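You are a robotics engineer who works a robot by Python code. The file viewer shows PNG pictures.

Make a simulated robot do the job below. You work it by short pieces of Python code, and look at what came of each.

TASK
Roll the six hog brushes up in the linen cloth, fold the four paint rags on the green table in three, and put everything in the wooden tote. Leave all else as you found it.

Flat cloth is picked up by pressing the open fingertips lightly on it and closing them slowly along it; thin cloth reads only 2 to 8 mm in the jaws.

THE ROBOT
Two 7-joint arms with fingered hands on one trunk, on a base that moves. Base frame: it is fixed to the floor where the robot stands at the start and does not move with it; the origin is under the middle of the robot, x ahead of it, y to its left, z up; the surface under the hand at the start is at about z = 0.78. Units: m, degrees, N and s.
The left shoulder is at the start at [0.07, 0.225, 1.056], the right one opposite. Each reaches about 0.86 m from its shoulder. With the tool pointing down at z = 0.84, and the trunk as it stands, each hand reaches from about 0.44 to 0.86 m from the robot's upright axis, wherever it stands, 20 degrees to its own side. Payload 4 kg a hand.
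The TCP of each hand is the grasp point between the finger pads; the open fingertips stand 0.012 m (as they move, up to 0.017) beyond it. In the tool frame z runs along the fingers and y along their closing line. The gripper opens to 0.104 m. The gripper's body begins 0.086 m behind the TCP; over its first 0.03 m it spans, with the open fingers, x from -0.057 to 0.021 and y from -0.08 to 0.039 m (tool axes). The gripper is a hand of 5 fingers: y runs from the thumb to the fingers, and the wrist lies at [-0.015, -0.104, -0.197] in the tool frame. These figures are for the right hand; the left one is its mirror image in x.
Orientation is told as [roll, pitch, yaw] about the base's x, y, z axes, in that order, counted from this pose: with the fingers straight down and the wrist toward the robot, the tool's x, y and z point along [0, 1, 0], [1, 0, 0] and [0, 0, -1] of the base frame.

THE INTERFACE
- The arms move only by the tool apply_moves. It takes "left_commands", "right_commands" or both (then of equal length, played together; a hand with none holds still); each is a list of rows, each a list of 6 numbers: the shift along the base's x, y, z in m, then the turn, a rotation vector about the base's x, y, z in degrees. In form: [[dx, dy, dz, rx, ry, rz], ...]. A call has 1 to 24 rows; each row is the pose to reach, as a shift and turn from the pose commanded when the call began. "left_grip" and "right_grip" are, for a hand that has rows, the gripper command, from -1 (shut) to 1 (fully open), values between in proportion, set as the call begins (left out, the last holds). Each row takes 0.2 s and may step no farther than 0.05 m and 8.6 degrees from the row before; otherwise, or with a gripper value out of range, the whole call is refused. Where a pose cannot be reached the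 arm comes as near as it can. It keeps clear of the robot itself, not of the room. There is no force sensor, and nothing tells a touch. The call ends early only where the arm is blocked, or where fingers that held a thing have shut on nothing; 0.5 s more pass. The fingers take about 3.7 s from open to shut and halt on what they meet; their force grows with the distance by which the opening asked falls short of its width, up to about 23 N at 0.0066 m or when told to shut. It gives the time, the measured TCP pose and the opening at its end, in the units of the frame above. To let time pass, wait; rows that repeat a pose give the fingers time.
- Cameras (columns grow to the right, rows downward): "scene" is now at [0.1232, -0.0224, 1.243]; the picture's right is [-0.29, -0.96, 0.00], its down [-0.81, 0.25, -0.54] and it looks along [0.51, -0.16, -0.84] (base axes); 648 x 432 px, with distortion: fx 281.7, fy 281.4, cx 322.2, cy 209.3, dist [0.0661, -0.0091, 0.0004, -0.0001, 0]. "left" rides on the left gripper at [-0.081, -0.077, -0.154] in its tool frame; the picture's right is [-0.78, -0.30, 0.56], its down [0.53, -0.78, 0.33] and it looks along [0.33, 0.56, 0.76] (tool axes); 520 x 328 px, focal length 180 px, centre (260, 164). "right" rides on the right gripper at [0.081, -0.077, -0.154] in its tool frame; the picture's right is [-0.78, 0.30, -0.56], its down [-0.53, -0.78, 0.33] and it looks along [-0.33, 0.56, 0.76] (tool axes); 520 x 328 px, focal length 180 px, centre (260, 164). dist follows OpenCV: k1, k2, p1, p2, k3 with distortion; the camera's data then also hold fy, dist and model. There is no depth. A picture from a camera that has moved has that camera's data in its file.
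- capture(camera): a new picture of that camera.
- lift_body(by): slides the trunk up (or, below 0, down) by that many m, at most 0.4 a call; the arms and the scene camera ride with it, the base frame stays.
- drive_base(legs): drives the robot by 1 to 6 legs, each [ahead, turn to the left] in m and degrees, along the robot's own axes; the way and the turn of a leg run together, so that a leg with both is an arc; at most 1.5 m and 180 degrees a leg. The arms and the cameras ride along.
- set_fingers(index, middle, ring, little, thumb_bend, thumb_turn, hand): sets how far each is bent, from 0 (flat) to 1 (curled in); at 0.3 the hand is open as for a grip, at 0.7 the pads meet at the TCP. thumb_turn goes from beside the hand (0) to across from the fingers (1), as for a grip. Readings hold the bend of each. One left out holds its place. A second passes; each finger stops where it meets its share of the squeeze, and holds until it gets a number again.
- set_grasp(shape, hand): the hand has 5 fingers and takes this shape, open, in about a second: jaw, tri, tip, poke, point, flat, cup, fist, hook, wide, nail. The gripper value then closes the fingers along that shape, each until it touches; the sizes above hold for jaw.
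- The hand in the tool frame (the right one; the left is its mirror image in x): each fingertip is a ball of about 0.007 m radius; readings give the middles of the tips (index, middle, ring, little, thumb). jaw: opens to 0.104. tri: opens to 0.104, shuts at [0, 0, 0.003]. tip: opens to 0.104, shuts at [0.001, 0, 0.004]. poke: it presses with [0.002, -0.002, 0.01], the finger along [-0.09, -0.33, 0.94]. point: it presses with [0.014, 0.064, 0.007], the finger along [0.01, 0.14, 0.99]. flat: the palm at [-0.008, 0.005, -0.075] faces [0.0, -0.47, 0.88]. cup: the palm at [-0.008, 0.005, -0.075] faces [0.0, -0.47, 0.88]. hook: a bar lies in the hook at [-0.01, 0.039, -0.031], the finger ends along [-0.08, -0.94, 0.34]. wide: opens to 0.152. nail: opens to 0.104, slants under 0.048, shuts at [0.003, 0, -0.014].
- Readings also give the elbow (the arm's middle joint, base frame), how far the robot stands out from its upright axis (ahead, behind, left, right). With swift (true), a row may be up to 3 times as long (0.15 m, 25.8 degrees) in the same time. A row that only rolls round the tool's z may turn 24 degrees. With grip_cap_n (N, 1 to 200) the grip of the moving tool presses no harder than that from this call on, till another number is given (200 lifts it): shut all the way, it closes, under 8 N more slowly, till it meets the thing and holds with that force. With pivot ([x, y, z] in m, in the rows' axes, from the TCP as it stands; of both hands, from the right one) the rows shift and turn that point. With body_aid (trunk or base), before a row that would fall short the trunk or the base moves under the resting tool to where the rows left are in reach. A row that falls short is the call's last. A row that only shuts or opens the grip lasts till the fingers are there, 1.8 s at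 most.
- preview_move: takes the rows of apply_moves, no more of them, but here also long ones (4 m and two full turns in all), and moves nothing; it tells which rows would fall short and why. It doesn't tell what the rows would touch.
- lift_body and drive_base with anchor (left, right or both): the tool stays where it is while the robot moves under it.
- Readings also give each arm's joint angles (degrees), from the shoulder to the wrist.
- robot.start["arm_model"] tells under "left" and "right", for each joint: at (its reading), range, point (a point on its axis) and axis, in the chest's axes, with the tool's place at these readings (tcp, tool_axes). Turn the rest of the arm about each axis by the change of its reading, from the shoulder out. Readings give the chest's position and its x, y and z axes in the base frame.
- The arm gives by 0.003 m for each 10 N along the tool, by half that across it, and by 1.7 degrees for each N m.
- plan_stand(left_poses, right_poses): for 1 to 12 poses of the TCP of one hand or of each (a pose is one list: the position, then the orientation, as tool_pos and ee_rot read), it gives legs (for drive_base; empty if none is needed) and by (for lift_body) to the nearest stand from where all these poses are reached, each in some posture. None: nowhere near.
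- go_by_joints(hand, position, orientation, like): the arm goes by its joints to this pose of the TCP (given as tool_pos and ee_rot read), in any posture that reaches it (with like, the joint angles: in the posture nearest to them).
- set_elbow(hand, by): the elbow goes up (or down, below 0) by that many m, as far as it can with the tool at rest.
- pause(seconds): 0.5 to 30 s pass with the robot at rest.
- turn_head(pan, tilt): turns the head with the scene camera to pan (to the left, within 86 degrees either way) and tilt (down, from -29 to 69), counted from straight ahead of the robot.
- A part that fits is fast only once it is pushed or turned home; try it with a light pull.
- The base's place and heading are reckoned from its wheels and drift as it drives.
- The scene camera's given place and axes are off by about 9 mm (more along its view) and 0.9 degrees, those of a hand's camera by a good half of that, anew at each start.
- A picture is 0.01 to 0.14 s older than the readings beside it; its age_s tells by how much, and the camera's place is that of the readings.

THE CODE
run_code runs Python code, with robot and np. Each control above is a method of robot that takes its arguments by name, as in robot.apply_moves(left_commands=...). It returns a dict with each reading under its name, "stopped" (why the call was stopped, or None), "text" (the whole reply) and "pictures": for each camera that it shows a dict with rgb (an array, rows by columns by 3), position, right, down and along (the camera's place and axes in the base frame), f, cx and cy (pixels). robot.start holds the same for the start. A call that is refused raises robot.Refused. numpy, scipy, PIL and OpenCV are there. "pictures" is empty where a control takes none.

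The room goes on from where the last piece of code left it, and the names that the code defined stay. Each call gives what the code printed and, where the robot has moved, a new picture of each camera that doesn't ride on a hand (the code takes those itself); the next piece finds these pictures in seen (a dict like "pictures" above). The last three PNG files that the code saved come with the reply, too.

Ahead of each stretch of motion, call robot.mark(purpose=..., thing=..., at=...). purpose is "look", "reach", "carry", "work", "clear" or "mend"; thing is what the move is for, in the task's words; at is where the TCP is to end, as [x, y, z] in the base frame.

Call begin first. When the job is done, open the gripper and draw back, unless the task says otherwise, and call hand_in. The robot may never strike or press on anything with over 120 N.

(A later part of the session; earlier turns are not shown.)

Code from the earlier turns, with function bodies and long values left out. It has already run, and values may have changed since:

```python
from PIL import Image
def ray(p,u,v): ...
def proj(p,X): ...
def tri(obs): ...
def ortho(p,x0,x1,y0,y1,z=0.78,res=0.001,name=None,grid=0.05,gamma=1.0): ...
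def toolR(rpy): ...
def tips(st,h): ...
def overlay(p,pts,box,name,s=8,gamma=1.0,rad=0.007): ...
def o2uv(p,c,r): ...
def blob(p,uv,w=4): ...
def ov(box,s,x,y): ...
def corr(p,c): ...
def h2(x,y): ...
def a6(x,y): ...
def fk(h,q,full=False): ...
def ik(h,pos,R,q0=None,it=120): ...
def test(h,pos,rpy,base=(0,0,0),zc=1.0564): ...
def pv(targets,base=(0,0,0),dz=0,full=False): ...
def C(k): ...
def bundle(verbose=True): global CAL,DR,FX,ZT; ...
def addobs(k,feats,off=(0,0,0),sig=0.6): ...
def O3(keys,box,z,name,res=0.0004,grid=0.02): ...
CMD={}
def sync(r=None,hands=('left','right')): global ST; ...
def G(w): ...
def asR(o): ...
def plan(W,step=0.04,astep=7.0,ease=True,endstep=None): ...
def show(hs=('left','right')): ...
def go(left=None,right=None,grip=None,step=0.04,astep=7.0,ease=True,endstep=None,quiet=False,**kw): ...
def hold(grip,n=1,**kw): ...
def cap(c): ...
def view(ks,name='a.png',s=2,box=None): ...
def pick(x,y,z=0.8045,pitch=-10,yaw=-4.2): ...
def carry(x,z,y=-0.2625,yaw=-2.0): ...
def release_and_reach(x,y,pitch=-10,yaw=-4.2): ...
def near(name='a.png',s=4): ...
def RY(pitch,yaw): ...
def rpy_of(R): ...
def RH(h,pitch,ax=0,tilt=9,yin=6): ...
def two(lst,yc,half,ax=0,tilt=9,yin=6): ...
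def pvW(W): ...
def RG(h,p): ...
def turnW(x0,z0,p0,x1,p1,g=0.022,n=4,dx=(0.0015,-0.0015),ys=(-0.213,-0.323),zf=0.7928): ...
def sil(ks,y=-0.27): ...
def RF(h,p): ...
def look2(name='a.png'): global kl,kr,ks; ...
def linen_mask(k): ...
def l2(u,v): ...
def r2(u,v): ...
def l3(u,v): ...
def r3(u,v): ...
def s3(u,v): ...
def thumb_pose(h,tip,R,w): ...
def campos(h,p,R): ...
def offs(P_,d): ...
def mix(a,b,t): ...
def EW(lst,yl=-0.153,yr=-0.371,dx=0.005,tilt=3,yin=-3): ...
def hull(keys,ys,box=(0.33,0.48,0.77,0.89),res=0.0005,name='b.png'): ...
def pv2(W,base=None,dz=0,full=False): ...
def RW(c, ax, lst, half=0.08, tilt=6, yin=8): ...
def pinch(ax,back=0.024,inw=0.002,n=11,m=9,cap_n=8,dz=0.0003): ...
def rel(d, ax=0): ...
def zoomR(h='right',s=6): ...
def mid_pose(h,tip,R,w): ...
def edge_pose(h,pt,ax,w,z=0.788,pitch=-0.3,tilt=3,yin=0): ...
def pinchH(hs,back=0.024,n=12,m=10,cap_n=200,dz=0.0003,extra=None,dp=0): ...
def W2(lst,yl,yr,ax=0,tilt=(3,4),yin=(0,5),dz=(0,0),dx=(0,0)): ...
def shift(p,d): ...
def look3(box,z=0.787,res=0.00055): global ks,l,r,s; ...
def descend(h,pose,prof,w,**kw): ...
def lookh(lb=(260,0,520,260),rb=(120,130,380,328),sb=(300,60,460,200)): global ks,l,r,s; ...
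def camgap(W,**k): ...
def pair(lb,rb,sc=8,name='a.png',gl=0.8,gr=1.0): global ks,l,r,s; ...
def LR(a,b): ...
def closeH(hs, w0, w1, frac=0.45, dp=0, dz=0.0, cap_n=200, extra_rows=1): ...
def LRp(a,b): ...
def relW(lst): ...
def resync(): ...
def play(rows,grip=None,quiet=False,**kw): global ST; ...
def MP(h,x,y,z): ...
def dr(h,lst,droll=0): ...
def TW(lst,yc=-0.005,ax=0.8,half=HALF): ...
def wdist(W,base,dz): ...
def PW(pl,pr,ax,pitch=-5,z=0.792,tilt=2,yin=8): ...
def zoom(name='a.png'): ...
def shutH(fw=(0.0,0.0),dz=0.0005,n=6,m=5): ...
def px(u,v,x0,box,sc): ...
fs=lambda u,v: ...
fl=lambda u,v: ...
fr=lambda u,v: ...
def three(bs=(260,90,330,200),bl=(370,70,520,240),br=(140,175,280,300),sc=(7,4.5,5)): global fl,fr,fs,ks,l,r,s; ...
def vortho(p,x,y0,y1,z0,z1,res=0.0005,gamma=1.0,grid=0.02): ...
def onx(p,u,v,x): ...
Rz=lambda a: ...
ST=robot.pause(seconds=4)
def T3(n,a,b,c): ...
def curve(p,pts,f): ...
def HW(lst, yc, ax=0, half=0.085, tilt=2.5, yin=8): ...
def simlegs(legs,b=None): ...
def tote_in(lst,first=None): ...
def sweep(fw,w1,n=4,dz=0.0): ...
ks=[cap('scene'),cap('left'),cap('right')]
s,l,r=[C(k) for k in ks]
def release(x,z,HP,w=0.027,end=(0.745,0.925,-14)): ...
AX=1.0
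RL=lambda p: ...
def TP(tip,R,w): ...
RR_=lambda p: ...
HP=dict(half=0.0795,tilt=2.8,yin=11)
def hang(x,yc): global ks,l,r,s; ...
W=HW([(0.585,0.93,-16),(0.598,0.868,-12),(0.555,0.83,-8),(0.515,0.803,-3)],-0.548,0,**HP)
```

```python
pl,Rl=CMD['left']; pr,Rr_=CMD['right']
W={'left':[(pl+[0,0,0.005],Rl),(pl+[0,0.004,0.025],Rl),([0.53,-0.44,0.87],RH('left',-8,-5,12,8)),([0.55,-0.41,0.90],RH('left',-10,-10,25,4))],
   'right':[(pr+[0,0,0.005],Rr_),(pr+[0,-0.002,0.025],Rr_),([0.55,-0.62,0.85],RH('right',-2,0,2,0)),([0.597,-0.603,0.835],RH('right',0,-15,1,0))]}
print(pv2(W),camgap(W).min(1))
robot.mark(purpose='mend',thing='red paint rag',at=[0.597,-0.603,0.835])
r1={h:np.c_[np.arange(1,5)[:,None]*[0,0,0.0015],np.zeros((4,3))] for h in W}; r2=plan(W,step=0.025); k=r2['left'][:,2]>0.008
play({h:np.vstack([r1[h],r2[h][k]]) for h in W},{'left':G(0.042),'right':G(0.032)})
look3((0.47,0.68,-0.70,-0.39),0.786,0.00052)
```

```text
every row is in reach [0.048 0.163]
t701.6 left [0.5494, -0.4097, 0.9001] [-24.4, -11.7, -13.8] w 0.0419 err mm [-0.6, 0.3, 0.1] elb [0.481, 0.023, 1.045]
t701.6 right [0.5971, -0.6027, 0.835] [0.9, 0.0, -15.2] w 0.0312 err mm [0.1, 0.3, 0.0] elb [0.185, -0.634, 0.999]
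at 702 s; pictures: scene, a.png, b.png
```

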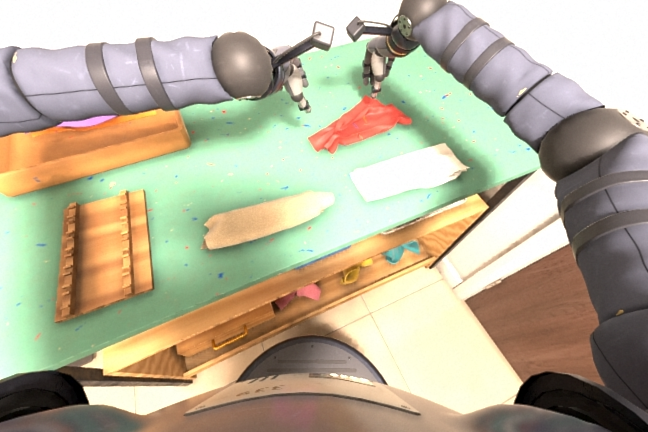

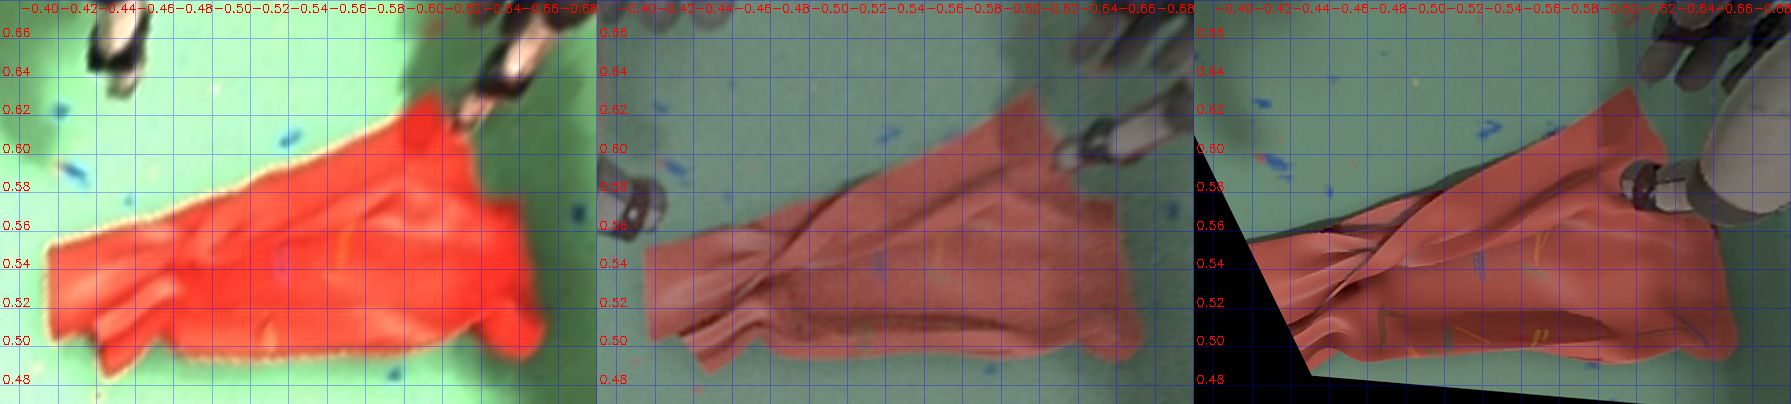

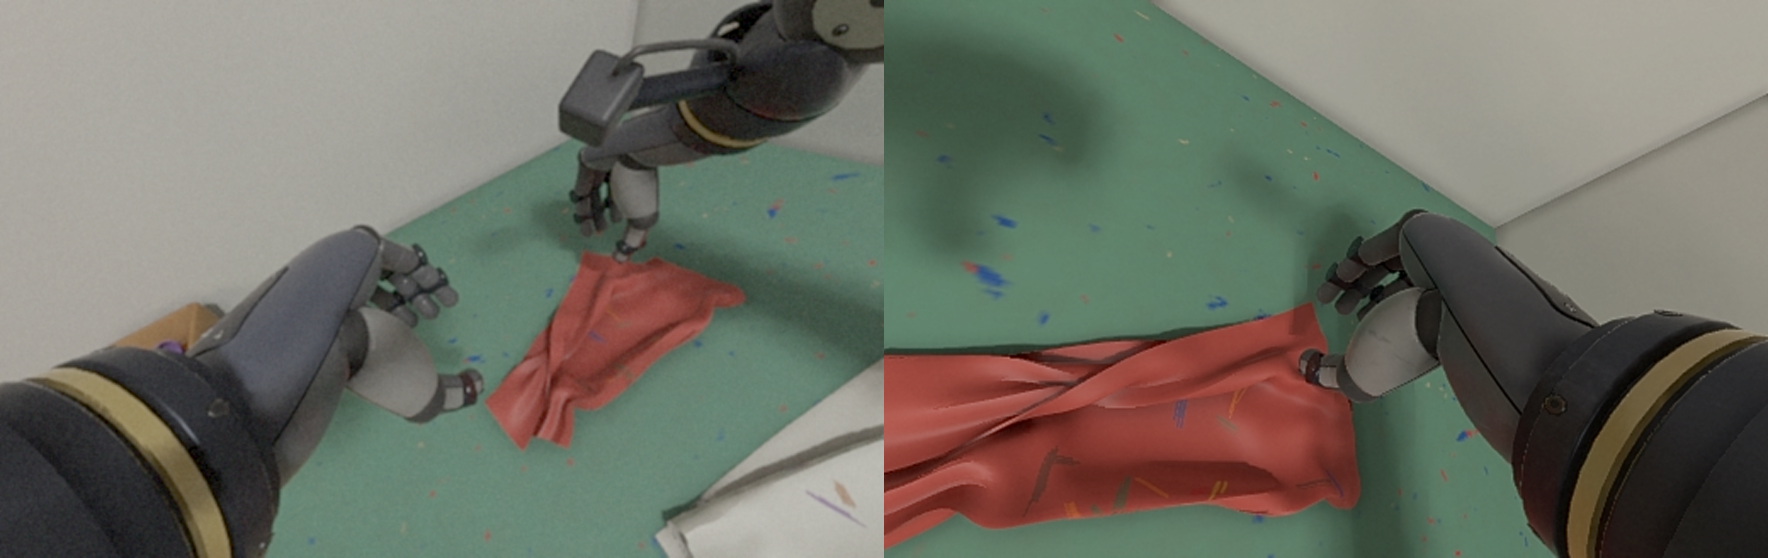

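```python
Rg=RH('right',2,-15,1,0); pg=np.array([0.5995,-0.6055,0.7915])
robot.mark(purpose='mend',thing='red paint rag',at=list(pg))
go(right=[(pg,Rg)],step=0.02,endstep=0.005)
print(np.array(ST['right_fingertips'])[[0,1,4]].tolist())
closeH(['right'],0.031,0.015,frac=-0.3,extra_rows=0)
print(np.array(ST['right_fingertips'])[[0,1,4]].tolist())
ks=[cap('scene'),cap('left'),cap('right')]; s,l,r=[C(k) for k in ks]
Image.fromarray(np.hstack([overlay(l,[],(310,100,410,190),None,8,0.7),overlay(r,[],(200,140,300,230),None,8,0.8)])).save('b.png')
```

```text
t702.8 right [0.6001, -0.6053, 0.7935] [1.2, 1.6, -15.2] w 0.031 err mm [0.6, 0.2, 2.0] elb [0.191, -0.623, 0.982]
[[0.0057, 0.0223, 0.0047], [-0.0101, 0.0228, 0.0041], [0.0, -0.024, 0.0031]]
t703.9 right [0.6042, -0.6066, 0.7916] [1.1, 1.8, -15.2] w 0.0157 err mm [0.1, 0.1, 0.1] elb [0.195, -0.619, 0.983]
[[0.0052, 0.0076, 0.002], [-0.0104, 0.0123, 0.0022], [0.0008, 0.0005, -0.0035]]
at 704 s; pictures: scene, b.png
```

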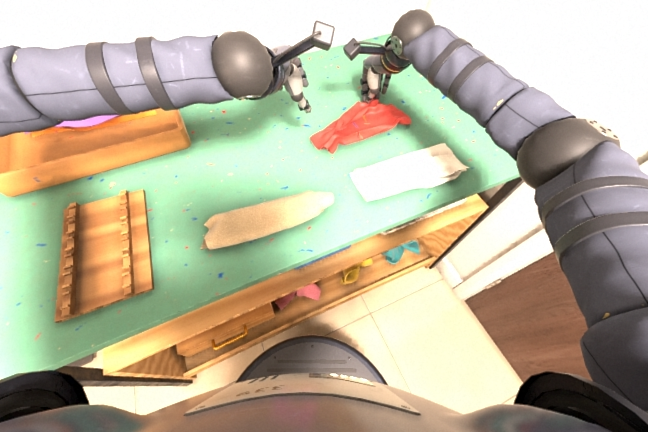

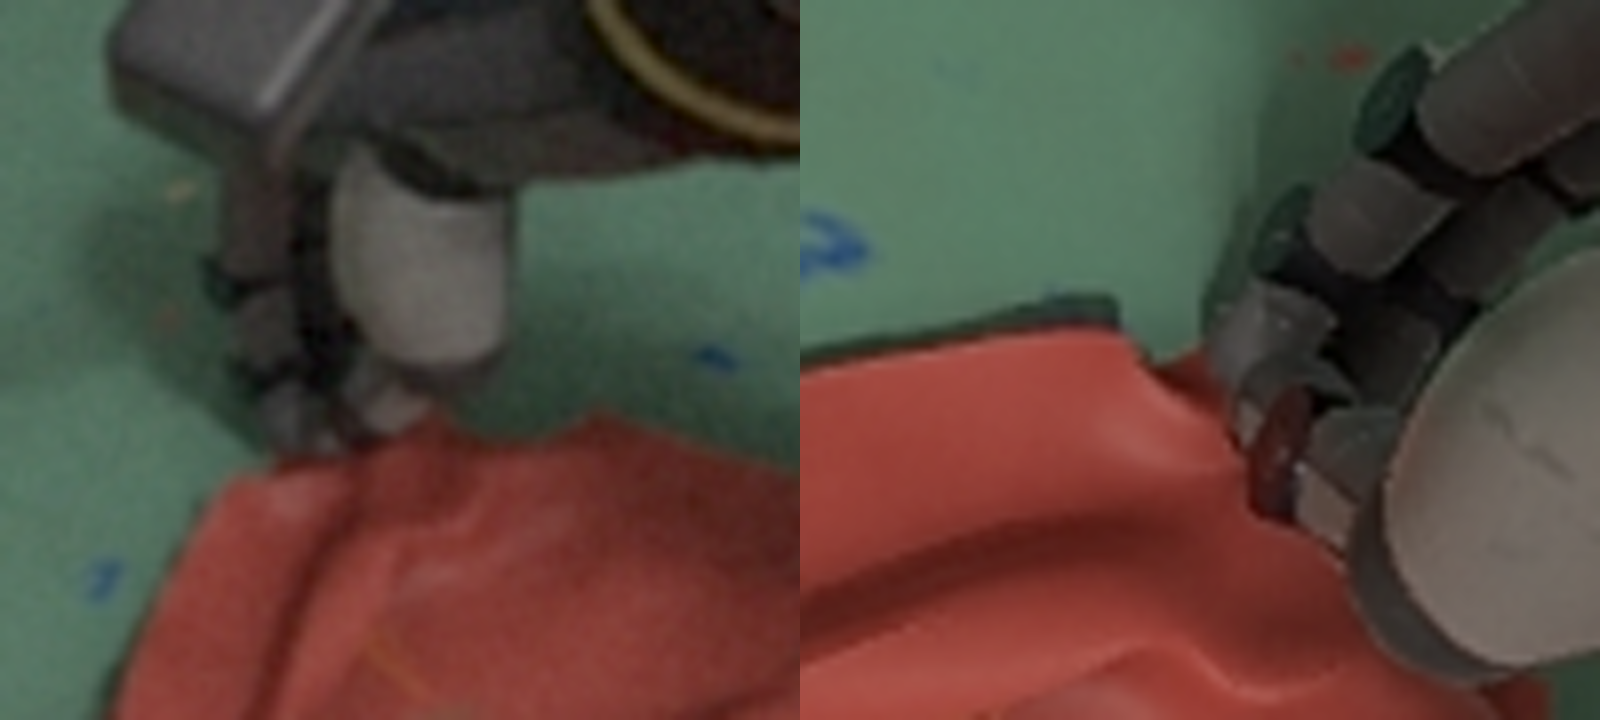

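```python
robot.mark(purpose='mend',thing='red paint rag',at=[0.598,-0.605,0.812])
p,R=CMD['right']
go(right=[(p+[0,0,0.008],R),([0.598,-0.605,0.815],RH('right',3,-15,1,0))],grip={'right':G(0.034)},step=0.007)
ks=[cap('scene'),cap('left'),cap('right')]; s,l,r=[C(k) for k in ks]
Image.fromarray(np.hstack([overlay(l,[],(310,100,410,190),None,8,0.7),overlay(r,[],(200,140,300,230),None,8,0.8)])).save('b.png')
O3(ks,(0.53,0.66,-0.68,-0.54),0.786,'a.png',res=0.00025)
```

```text
t705.7 right [0.5986, -0.6044, 0.8144] [0.8, 2.9, -15.1] w 0.0346 err mm [0.6, 0.6, -0.6] elb [0.1939, -0.624, 0.997]
at 706 s; pictures: scene, b.png, a.png
```

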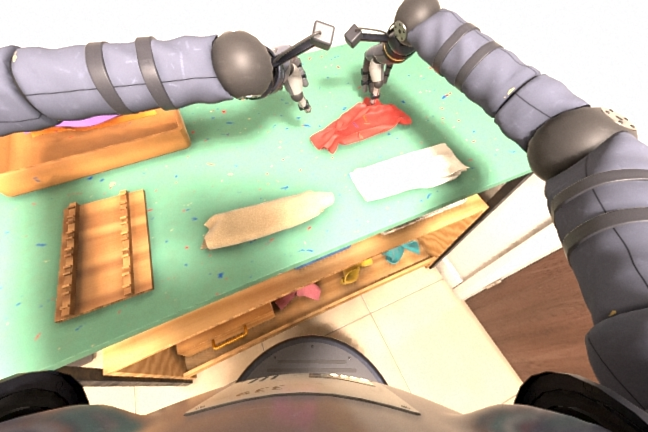

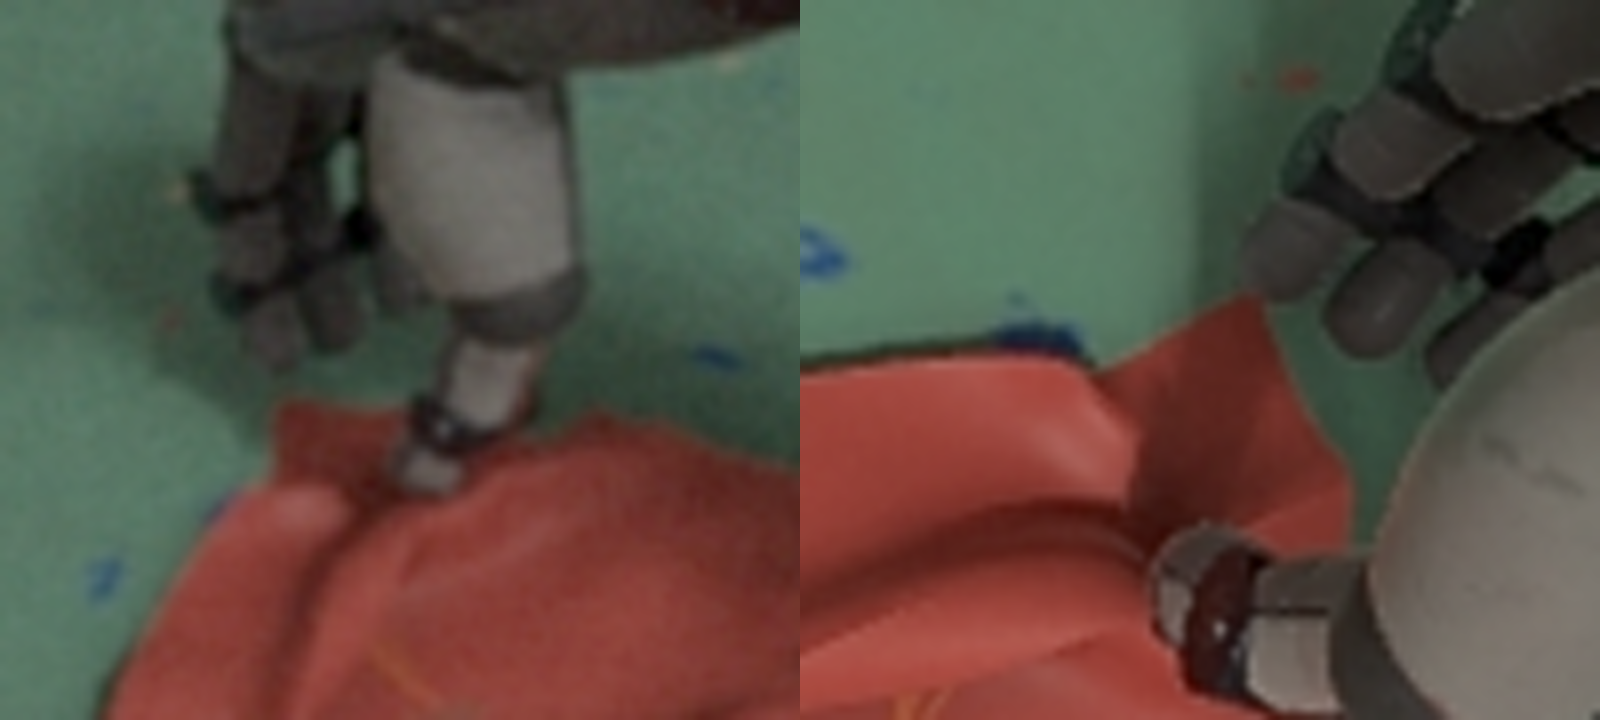

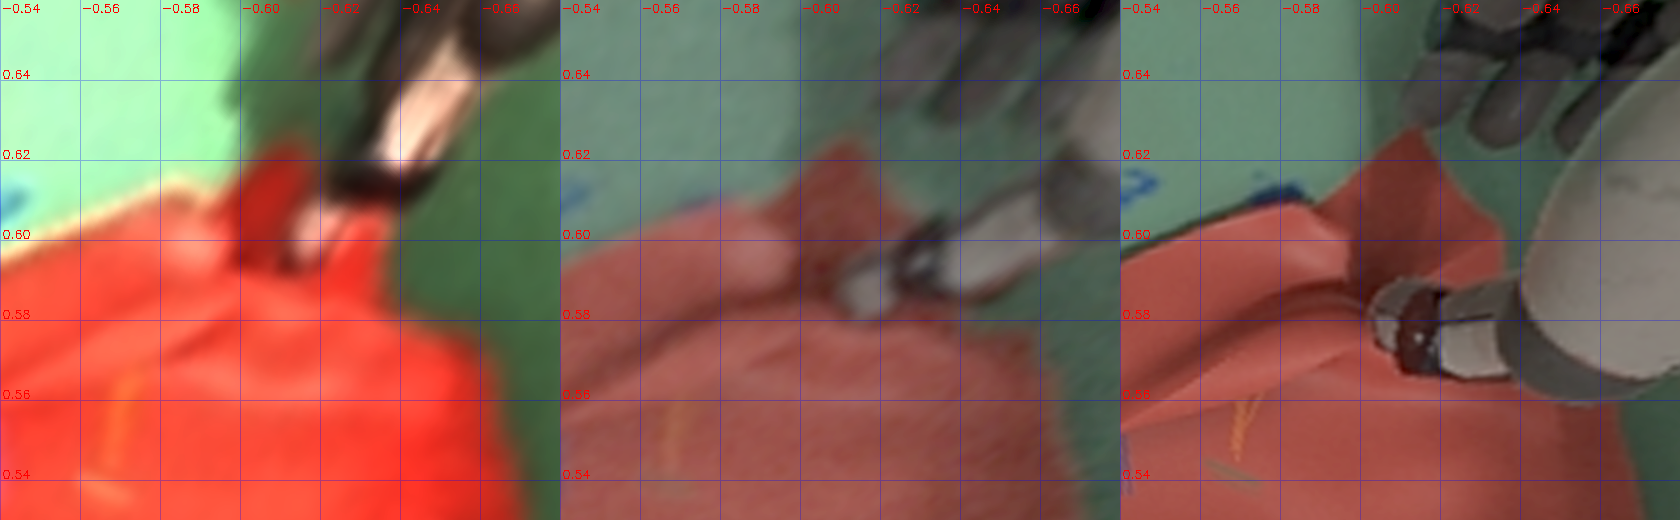

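```python
Rg=RH('right',4,16,1,0); pg=np.array([0.597,-0.581,0.7947])
robot.mark(purpose='mend',thing='red paint rag',at=list(pg))
go(right=[(pg+[0,0,0.018],Rg),(pg,Rg)],grip={'right':G(0.024)},step=0.02,endstep=0.005)
print(np.array(ST['right_fingertips'])[[0,1,4]].tolist())
k0=cap('right'); k1=cap('left')
play({'right':np.zeros((5,6))},{'right':-1},grip_cap_n=200)
print(np.array(ST['right_fingertips'])[[0,1,4]].tolist())
ks=[cap('scene'),cap('left'),cap('right')]; s,l,r=[C(k) for k in ks]
Image.fromarray(np.vstack([np.hstack([overlay(a,[],(300,110,400,190),None,7,0.7),overlay(b,[],(200,150,300,230),None,7,0.8)]) for a,b in ((C(k1),C(k0)),(l,r))])).save('b.png')
```

```text
t707.5 right [0.5975, -0.5806, 0.7952] [0.9, 3.8, 16.0] w 0.0245 err mm [0.5, 0.4, 0.5] elb [0.205, -0.608, 0.985]
[[0.0062, 0.0195, 0.0035], [-0.0114, 0.0195, 0.0036], [-0.0001, -0.0191, 0.0031]]
t710.2 right [0.5974, -0.5807, 0.7951] [0.9, 3.8, 15.9] w 0.0 err mm [0.4, 0.3, 0.4] elb [0.204, -0.608, 0.985]
[[0.0065, 0.0042, 0.0054], [-0.01, -0.0052, 0.0017], [-0.0005, -0.0011, 0.0025]]
at 710 s; pictures: scene, b.png
```

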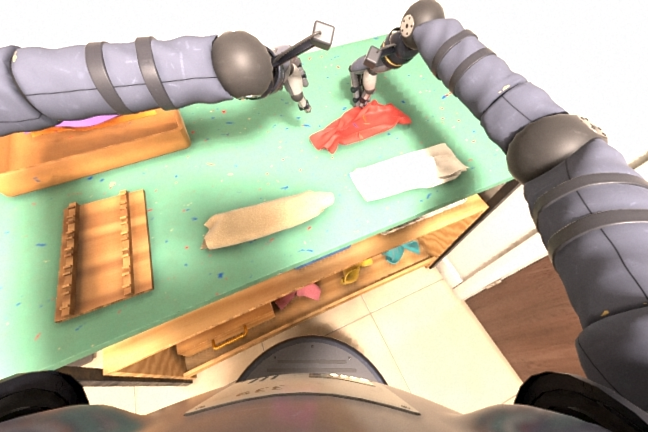

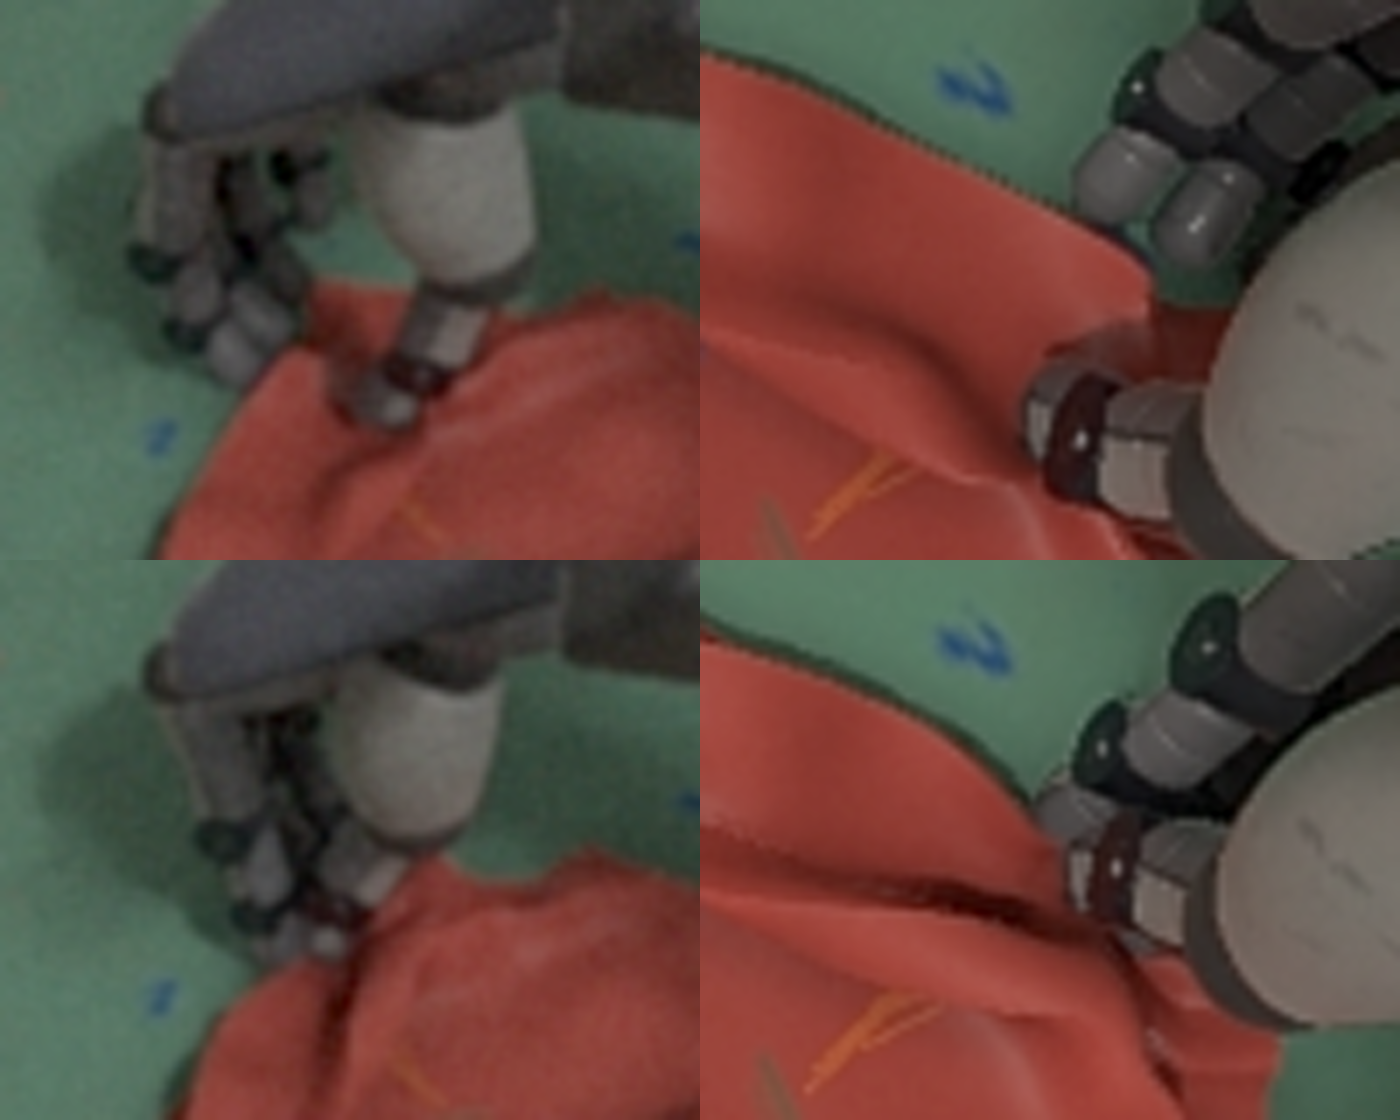

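```python
p,R=CMD['right']
robot.mark(purpose='mend',thing='red paint rag',at=list(p+[-0.008,0,0.04]))
go(right=[(p+[-0.008,0,0.04],R)],step=0.012)
print(np.array(ST['right_fingertips'])[[0,1,4]].tolist())
ks=[cap('scene'),cap('left'),cap('right')]; s,l,r=[C(k) for k in ks]; view(ks[1:],'b.png',1.7)
```

```text
t711.5 right [0.5889, -0.5809, 0.8345] [0.9, 3.8, 15.9] w 0.0 err mm [-0.1, 0.1, -0.2] elb [0.198, -0.621, 0.999]
[[0.0065, 0.0042, 0.0054], [-0.01, -0.0052, 0.0017], [-0.0005, -0.0011, 0.0025]]
at 712 s; pictures: scene, b.png
```

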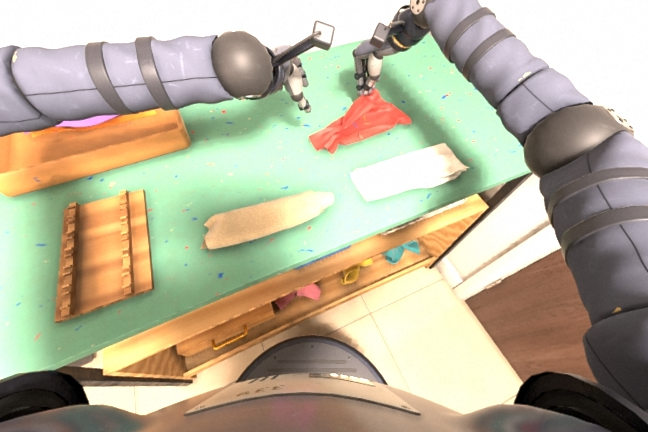

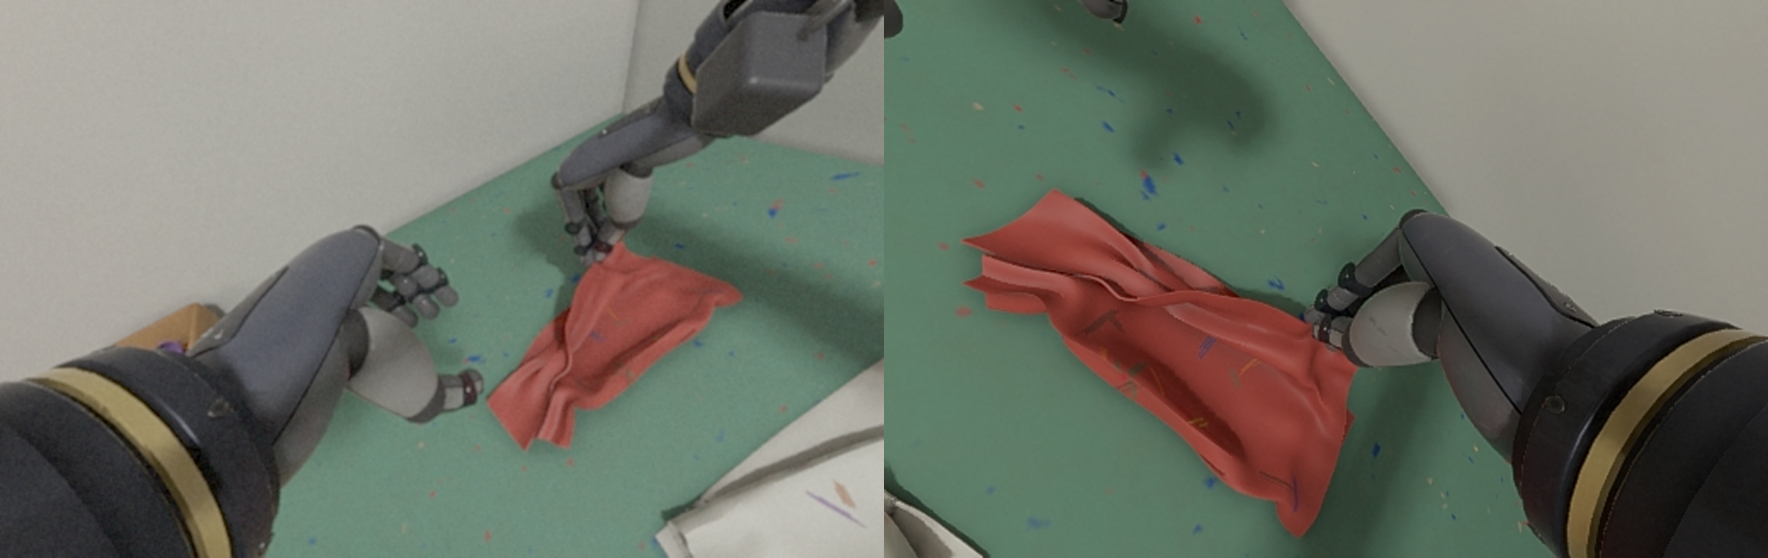

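```python
W={'right':[([0.575,-0.575,0.95],RH('right',-10,14,1,0)),([0.565,-0.59,1.125],RH('right',-32,10,1,0))],
   'left':[mix(CMD['left'],(np.array([0.55,-0.45,0.95]),RH('left',-10,-15,55,0)),0.2),(np.array([0.55,-0.45,0.95]),RH('left',-10,-15,55,0))]}
print(pv2(W),camgap(W,step=0.025).min(1))
robot.mark(purpose='mend',thing='red paint rag',at=[0.565,-0.59,1.125])
go(**W,step=0.022,endstep=0.005)
ks=[cap('scene'),cap('left'),cap('right')]; s,l,r=[C(k) for k in ks]; view(ks[1:],'b.png',1.7)
```

```text
every row is in reach [0.138 0.163]
t715.0 left [0.5503, -0.45, 0.9503] [-54.8, -10.2, -14.9] w 0.0419 err mm [0.3, 0.0, 0.3] elb [0.473, 0.055, 1.003]
t715.0 right [0.5649, -0.5903, 1.1252] [1.1, -31.8, 10.0] w 0.0 err mm [-0.1, -0.3, 0.2] elb [0.129, -0.685, 1.057]
at 715 s; pictures: scene, b.png
```

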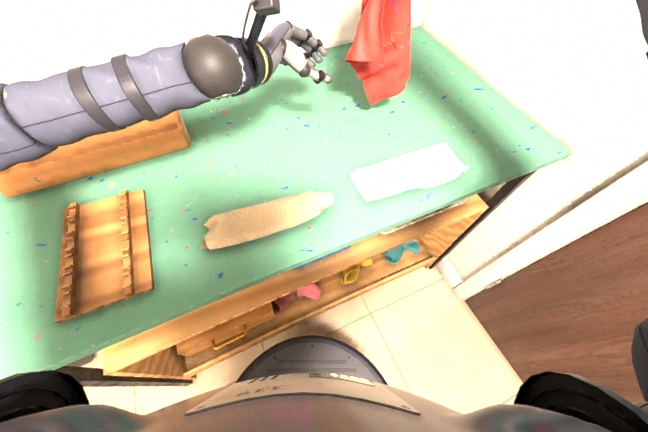

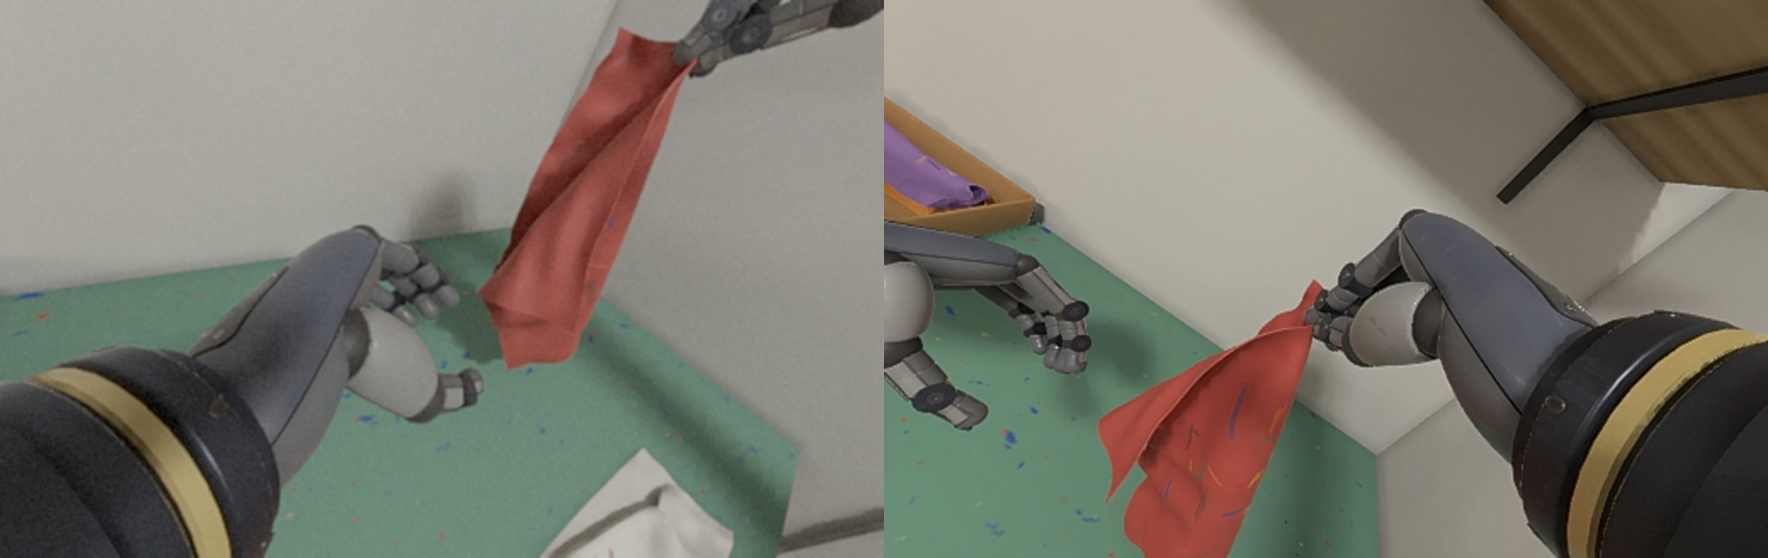

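```python
three((325,0,435,115),(270,10,420,230),(110,160,270,328),(5.5,3.6,4.3))
```

```text
at 719 s; pictures: a.png
```

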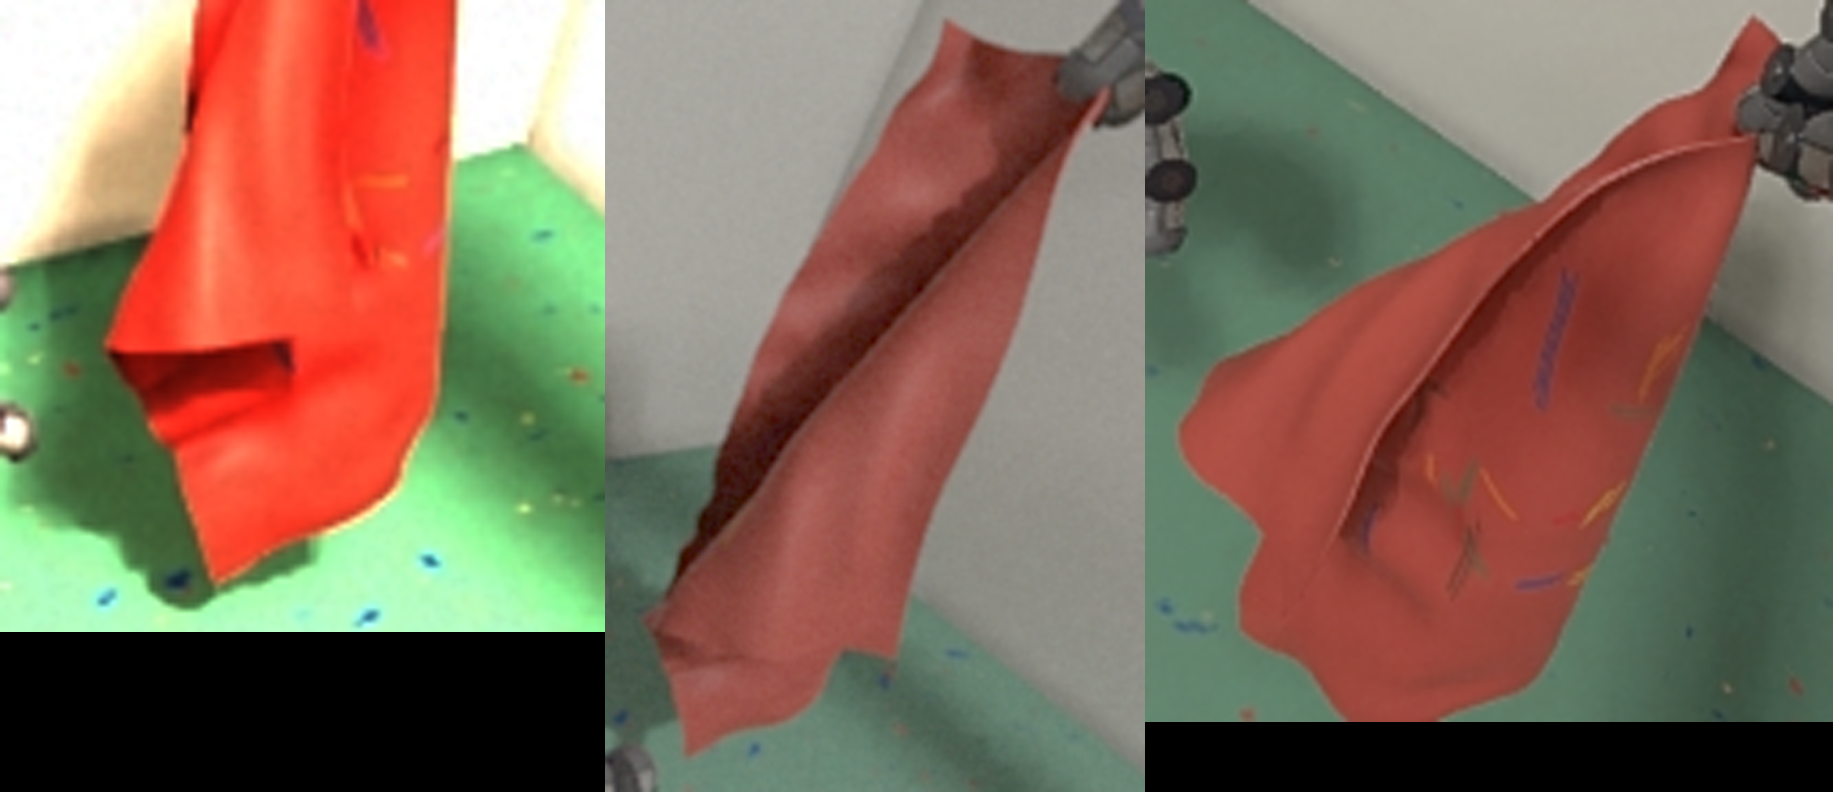

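```python
three((325,0,435,115),(270,10,420,230),(110,160,270,328),(5.5,3.6,4.3))
Pp_=np.array(ST['right_tool_pos'])+toolR(ST['right_ee_rot'])@[0,0,0.008]
B=T3('B',None,(895,658),(1283,618)); print((proj(s,B)[0]-[325,0])*5.5)
T3('fold',(108,348),(645,622),(1180,435)); T3('NL',(215,583),(686,757),None); T3('A',None,(947,20),(1753,17))
def match(pa,fa,ptsa,pb,fb,ptsb):
    cb=curve(pb,ptsb,fb)
    for q in ptsa:
        best=min((sum(np.linalg.norm(e) for e in tri([(pb,*c_),fa(*q)])[1]),i) for i,c_ in enumerate(cb)); X=tri([(pb,*cb[best[1]]),fa(*q)])[0]; print(q,X.round(3),np.linalg.norm(X-Pp_).round(3),round(best[0],1))
print('held edge'); match(l,fl,[(900,620),(912,570),(935,500),(980,400),(1025,300)],r,fr,[(1283,618),(1335,540),(1370,450),(1440,350),(1530,240),(1620,170),(1750,138)])
print('bottom edge'); match(l,fl,[(845,652),(790,658),(730,660),(690,645)],s,fs,[(378,335),(290,338),(200,350),(108,348)])
```

```text
B [ 0.51  -0.563  0.952] 0.178 [array([-0.1, -0.2]), array([-0.3,  0.3])]
[343.3399102 341.4754189]
fold [ 0.563 -0.504  0.93 ] 0.207 [array([0.6, 3. ]), array([5.8, 5.9]), array([  7.2, -12.2])]
NL [ 0.555 -0.561  0.827] 0.293 [array([ 0.3, -0.3]), array([-0.3,  0.3])]
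A [ 0.611 -0.569  1.126] 0.047 [array([-0. , -1.4]), array([-0.2,  0.9])]
held edge
(900, 620) [ 0.516 -0.562  0.966] 0.164 0.0
(912, 570) [ 0.523 -0.558  0.986] 0.144 0.7
(935, 500) [ 0.528 -0.553  1.011] 0.12 0.6
(980, 400) [ 0.535 -0.552  1.043] 0.09 0.2
(1025, 300) [ 0.54  -0.553  1.07 ] 0.067 0.2
bottom edge
(845, 652) [ 0.52  -0.542  0.953] 0.179 0.2
(790, 658) [ 0.528 -0.523  0.95 ] 0.186 0.3
(730, 660) [ 0.536 -0.498  0.951] 0.193 0.2
(690, 645) [ 0.551 -0.498  0.943] 0.198 0.3
at 723 s; pictures: a.png
```

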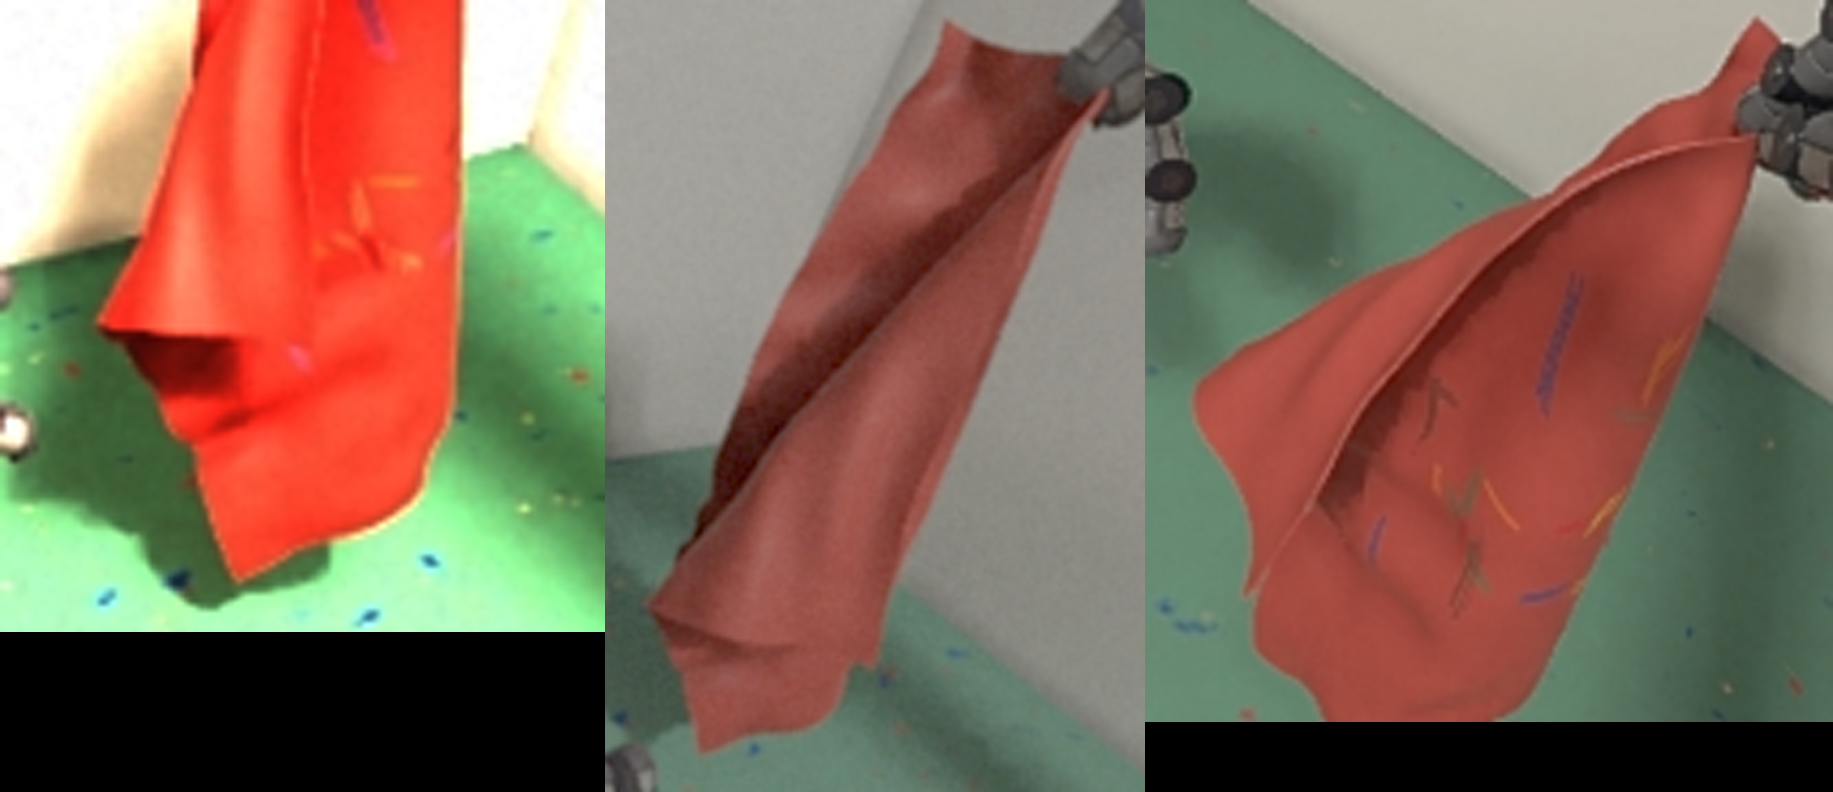

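```python
ST=robot.pause(seconds=3)
three((335,30,425,115),(270,140,370,230),(130,240,250,328),(7,6,5))
```

```text
at 726 s; pictures: scene, a.png
```

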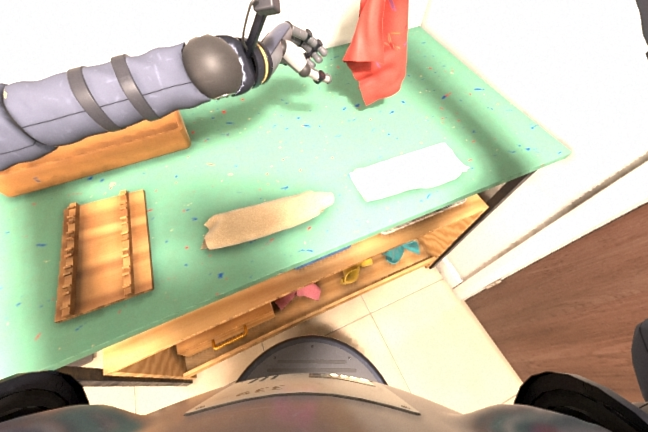

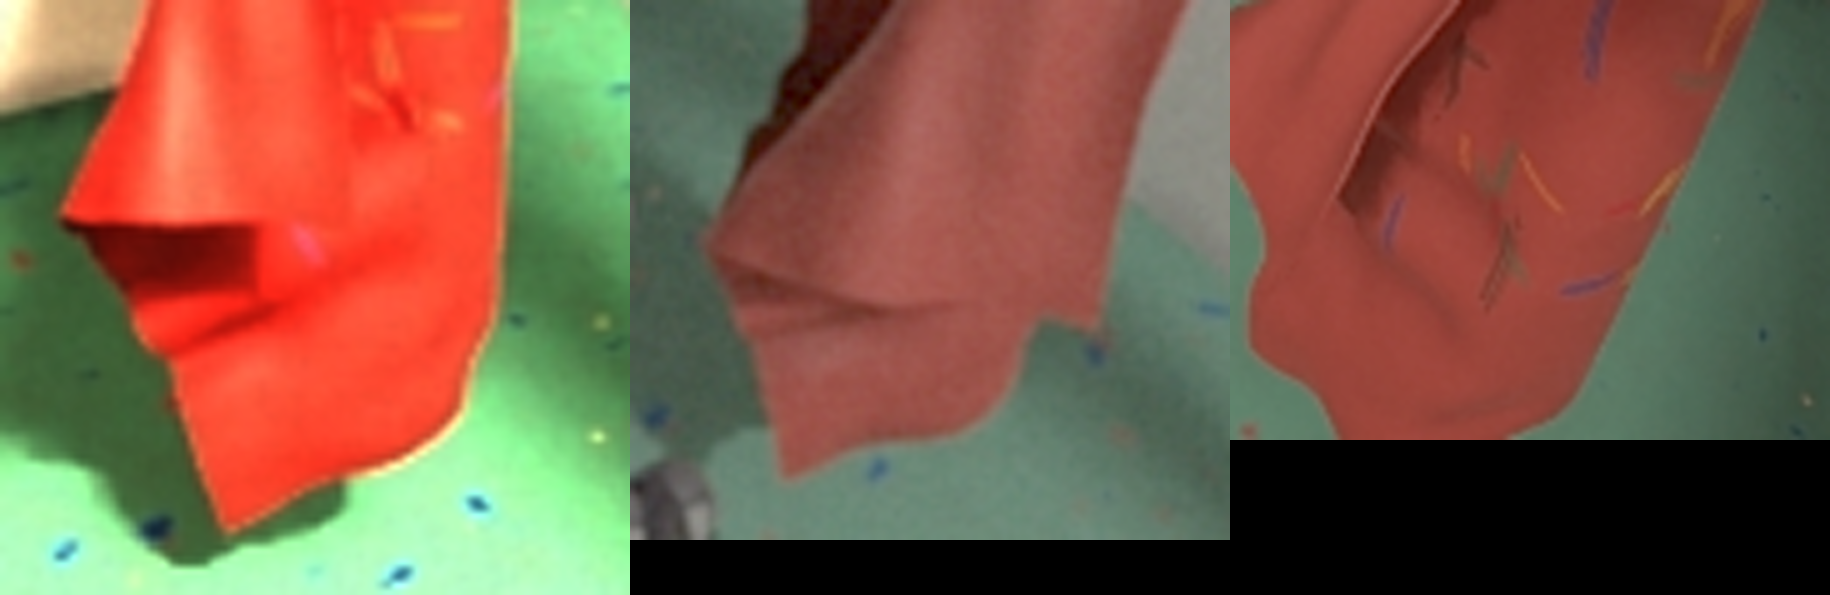

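```python
T3('NL',(228,533),(788,480),None)
print('left edge'); match(l,fl,[(775,430),(765,380),(750,340),(735,305)],s,fs,[(228,533),(195,450),(172,365),(150,350),(110,290),(62,218)])
print('lower edge'); match(l,fl,[(830,460),(870,445),(930,440),(985,422)],s,fs,[(228,533),(310,490),(390,462),(450,425),(470,370),(495,320)])
```

```text
NL [ 0.552 -0.569  0.826] 0.294 [array([ 0.3, -0.4]), array([-0.4,  0.4])]
left edge
(775, 430) [ 0.558 -0.555  0.854] 0.267 0.0
(765, 380) [ 0.568 -0.553  0.866] 0.255 0.3
(750, 340) [ 0.577 -0.551  0.876] 0.246 0.0
(735, 305) [ 0.573 -0.525  0.906] 0.222 0.0
lower edge
(830, 460) [ 0.549 -0.584  0.832] 0.287 0.0
(870, 445) [ 0.545 -0.595  0.839] 0.281 0.3
(930, 440) [ 0.534 -0.604  0.851] 0.271 0.0
(985, 422) [ 0.527 -0.616  0.861] 0.263 0.3
at 726 s; pictures: none, as the robot has not moved
```

```python
Rg=RH('left',-10,-20,62,0); pg=np.array([0.5525,-0.571,0.847])
W={'left':[(pg+[0.018,0.06,0.018],Rg),(pg,Rg)]}
print(pv2(W))
robot.mark(purpose='mend',thing='red paint rag',at=list(pg))
go(**W,step=0.028,endstep=0.006)
three((320,40,425,125),(200,120,340,250),(110,240,250,328),(6,4.3,4.3))
```

```text
every row is in reach
t728.4 left [0.5522, -0.5711, 0.8469] [-62.0, -10.0, -19.9] w 0.0419 err mm [-0.3, -0.1, -0.1] elb [0.444, -0.057, 0.922]
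at 729 s; pictures: scene, a.png
```

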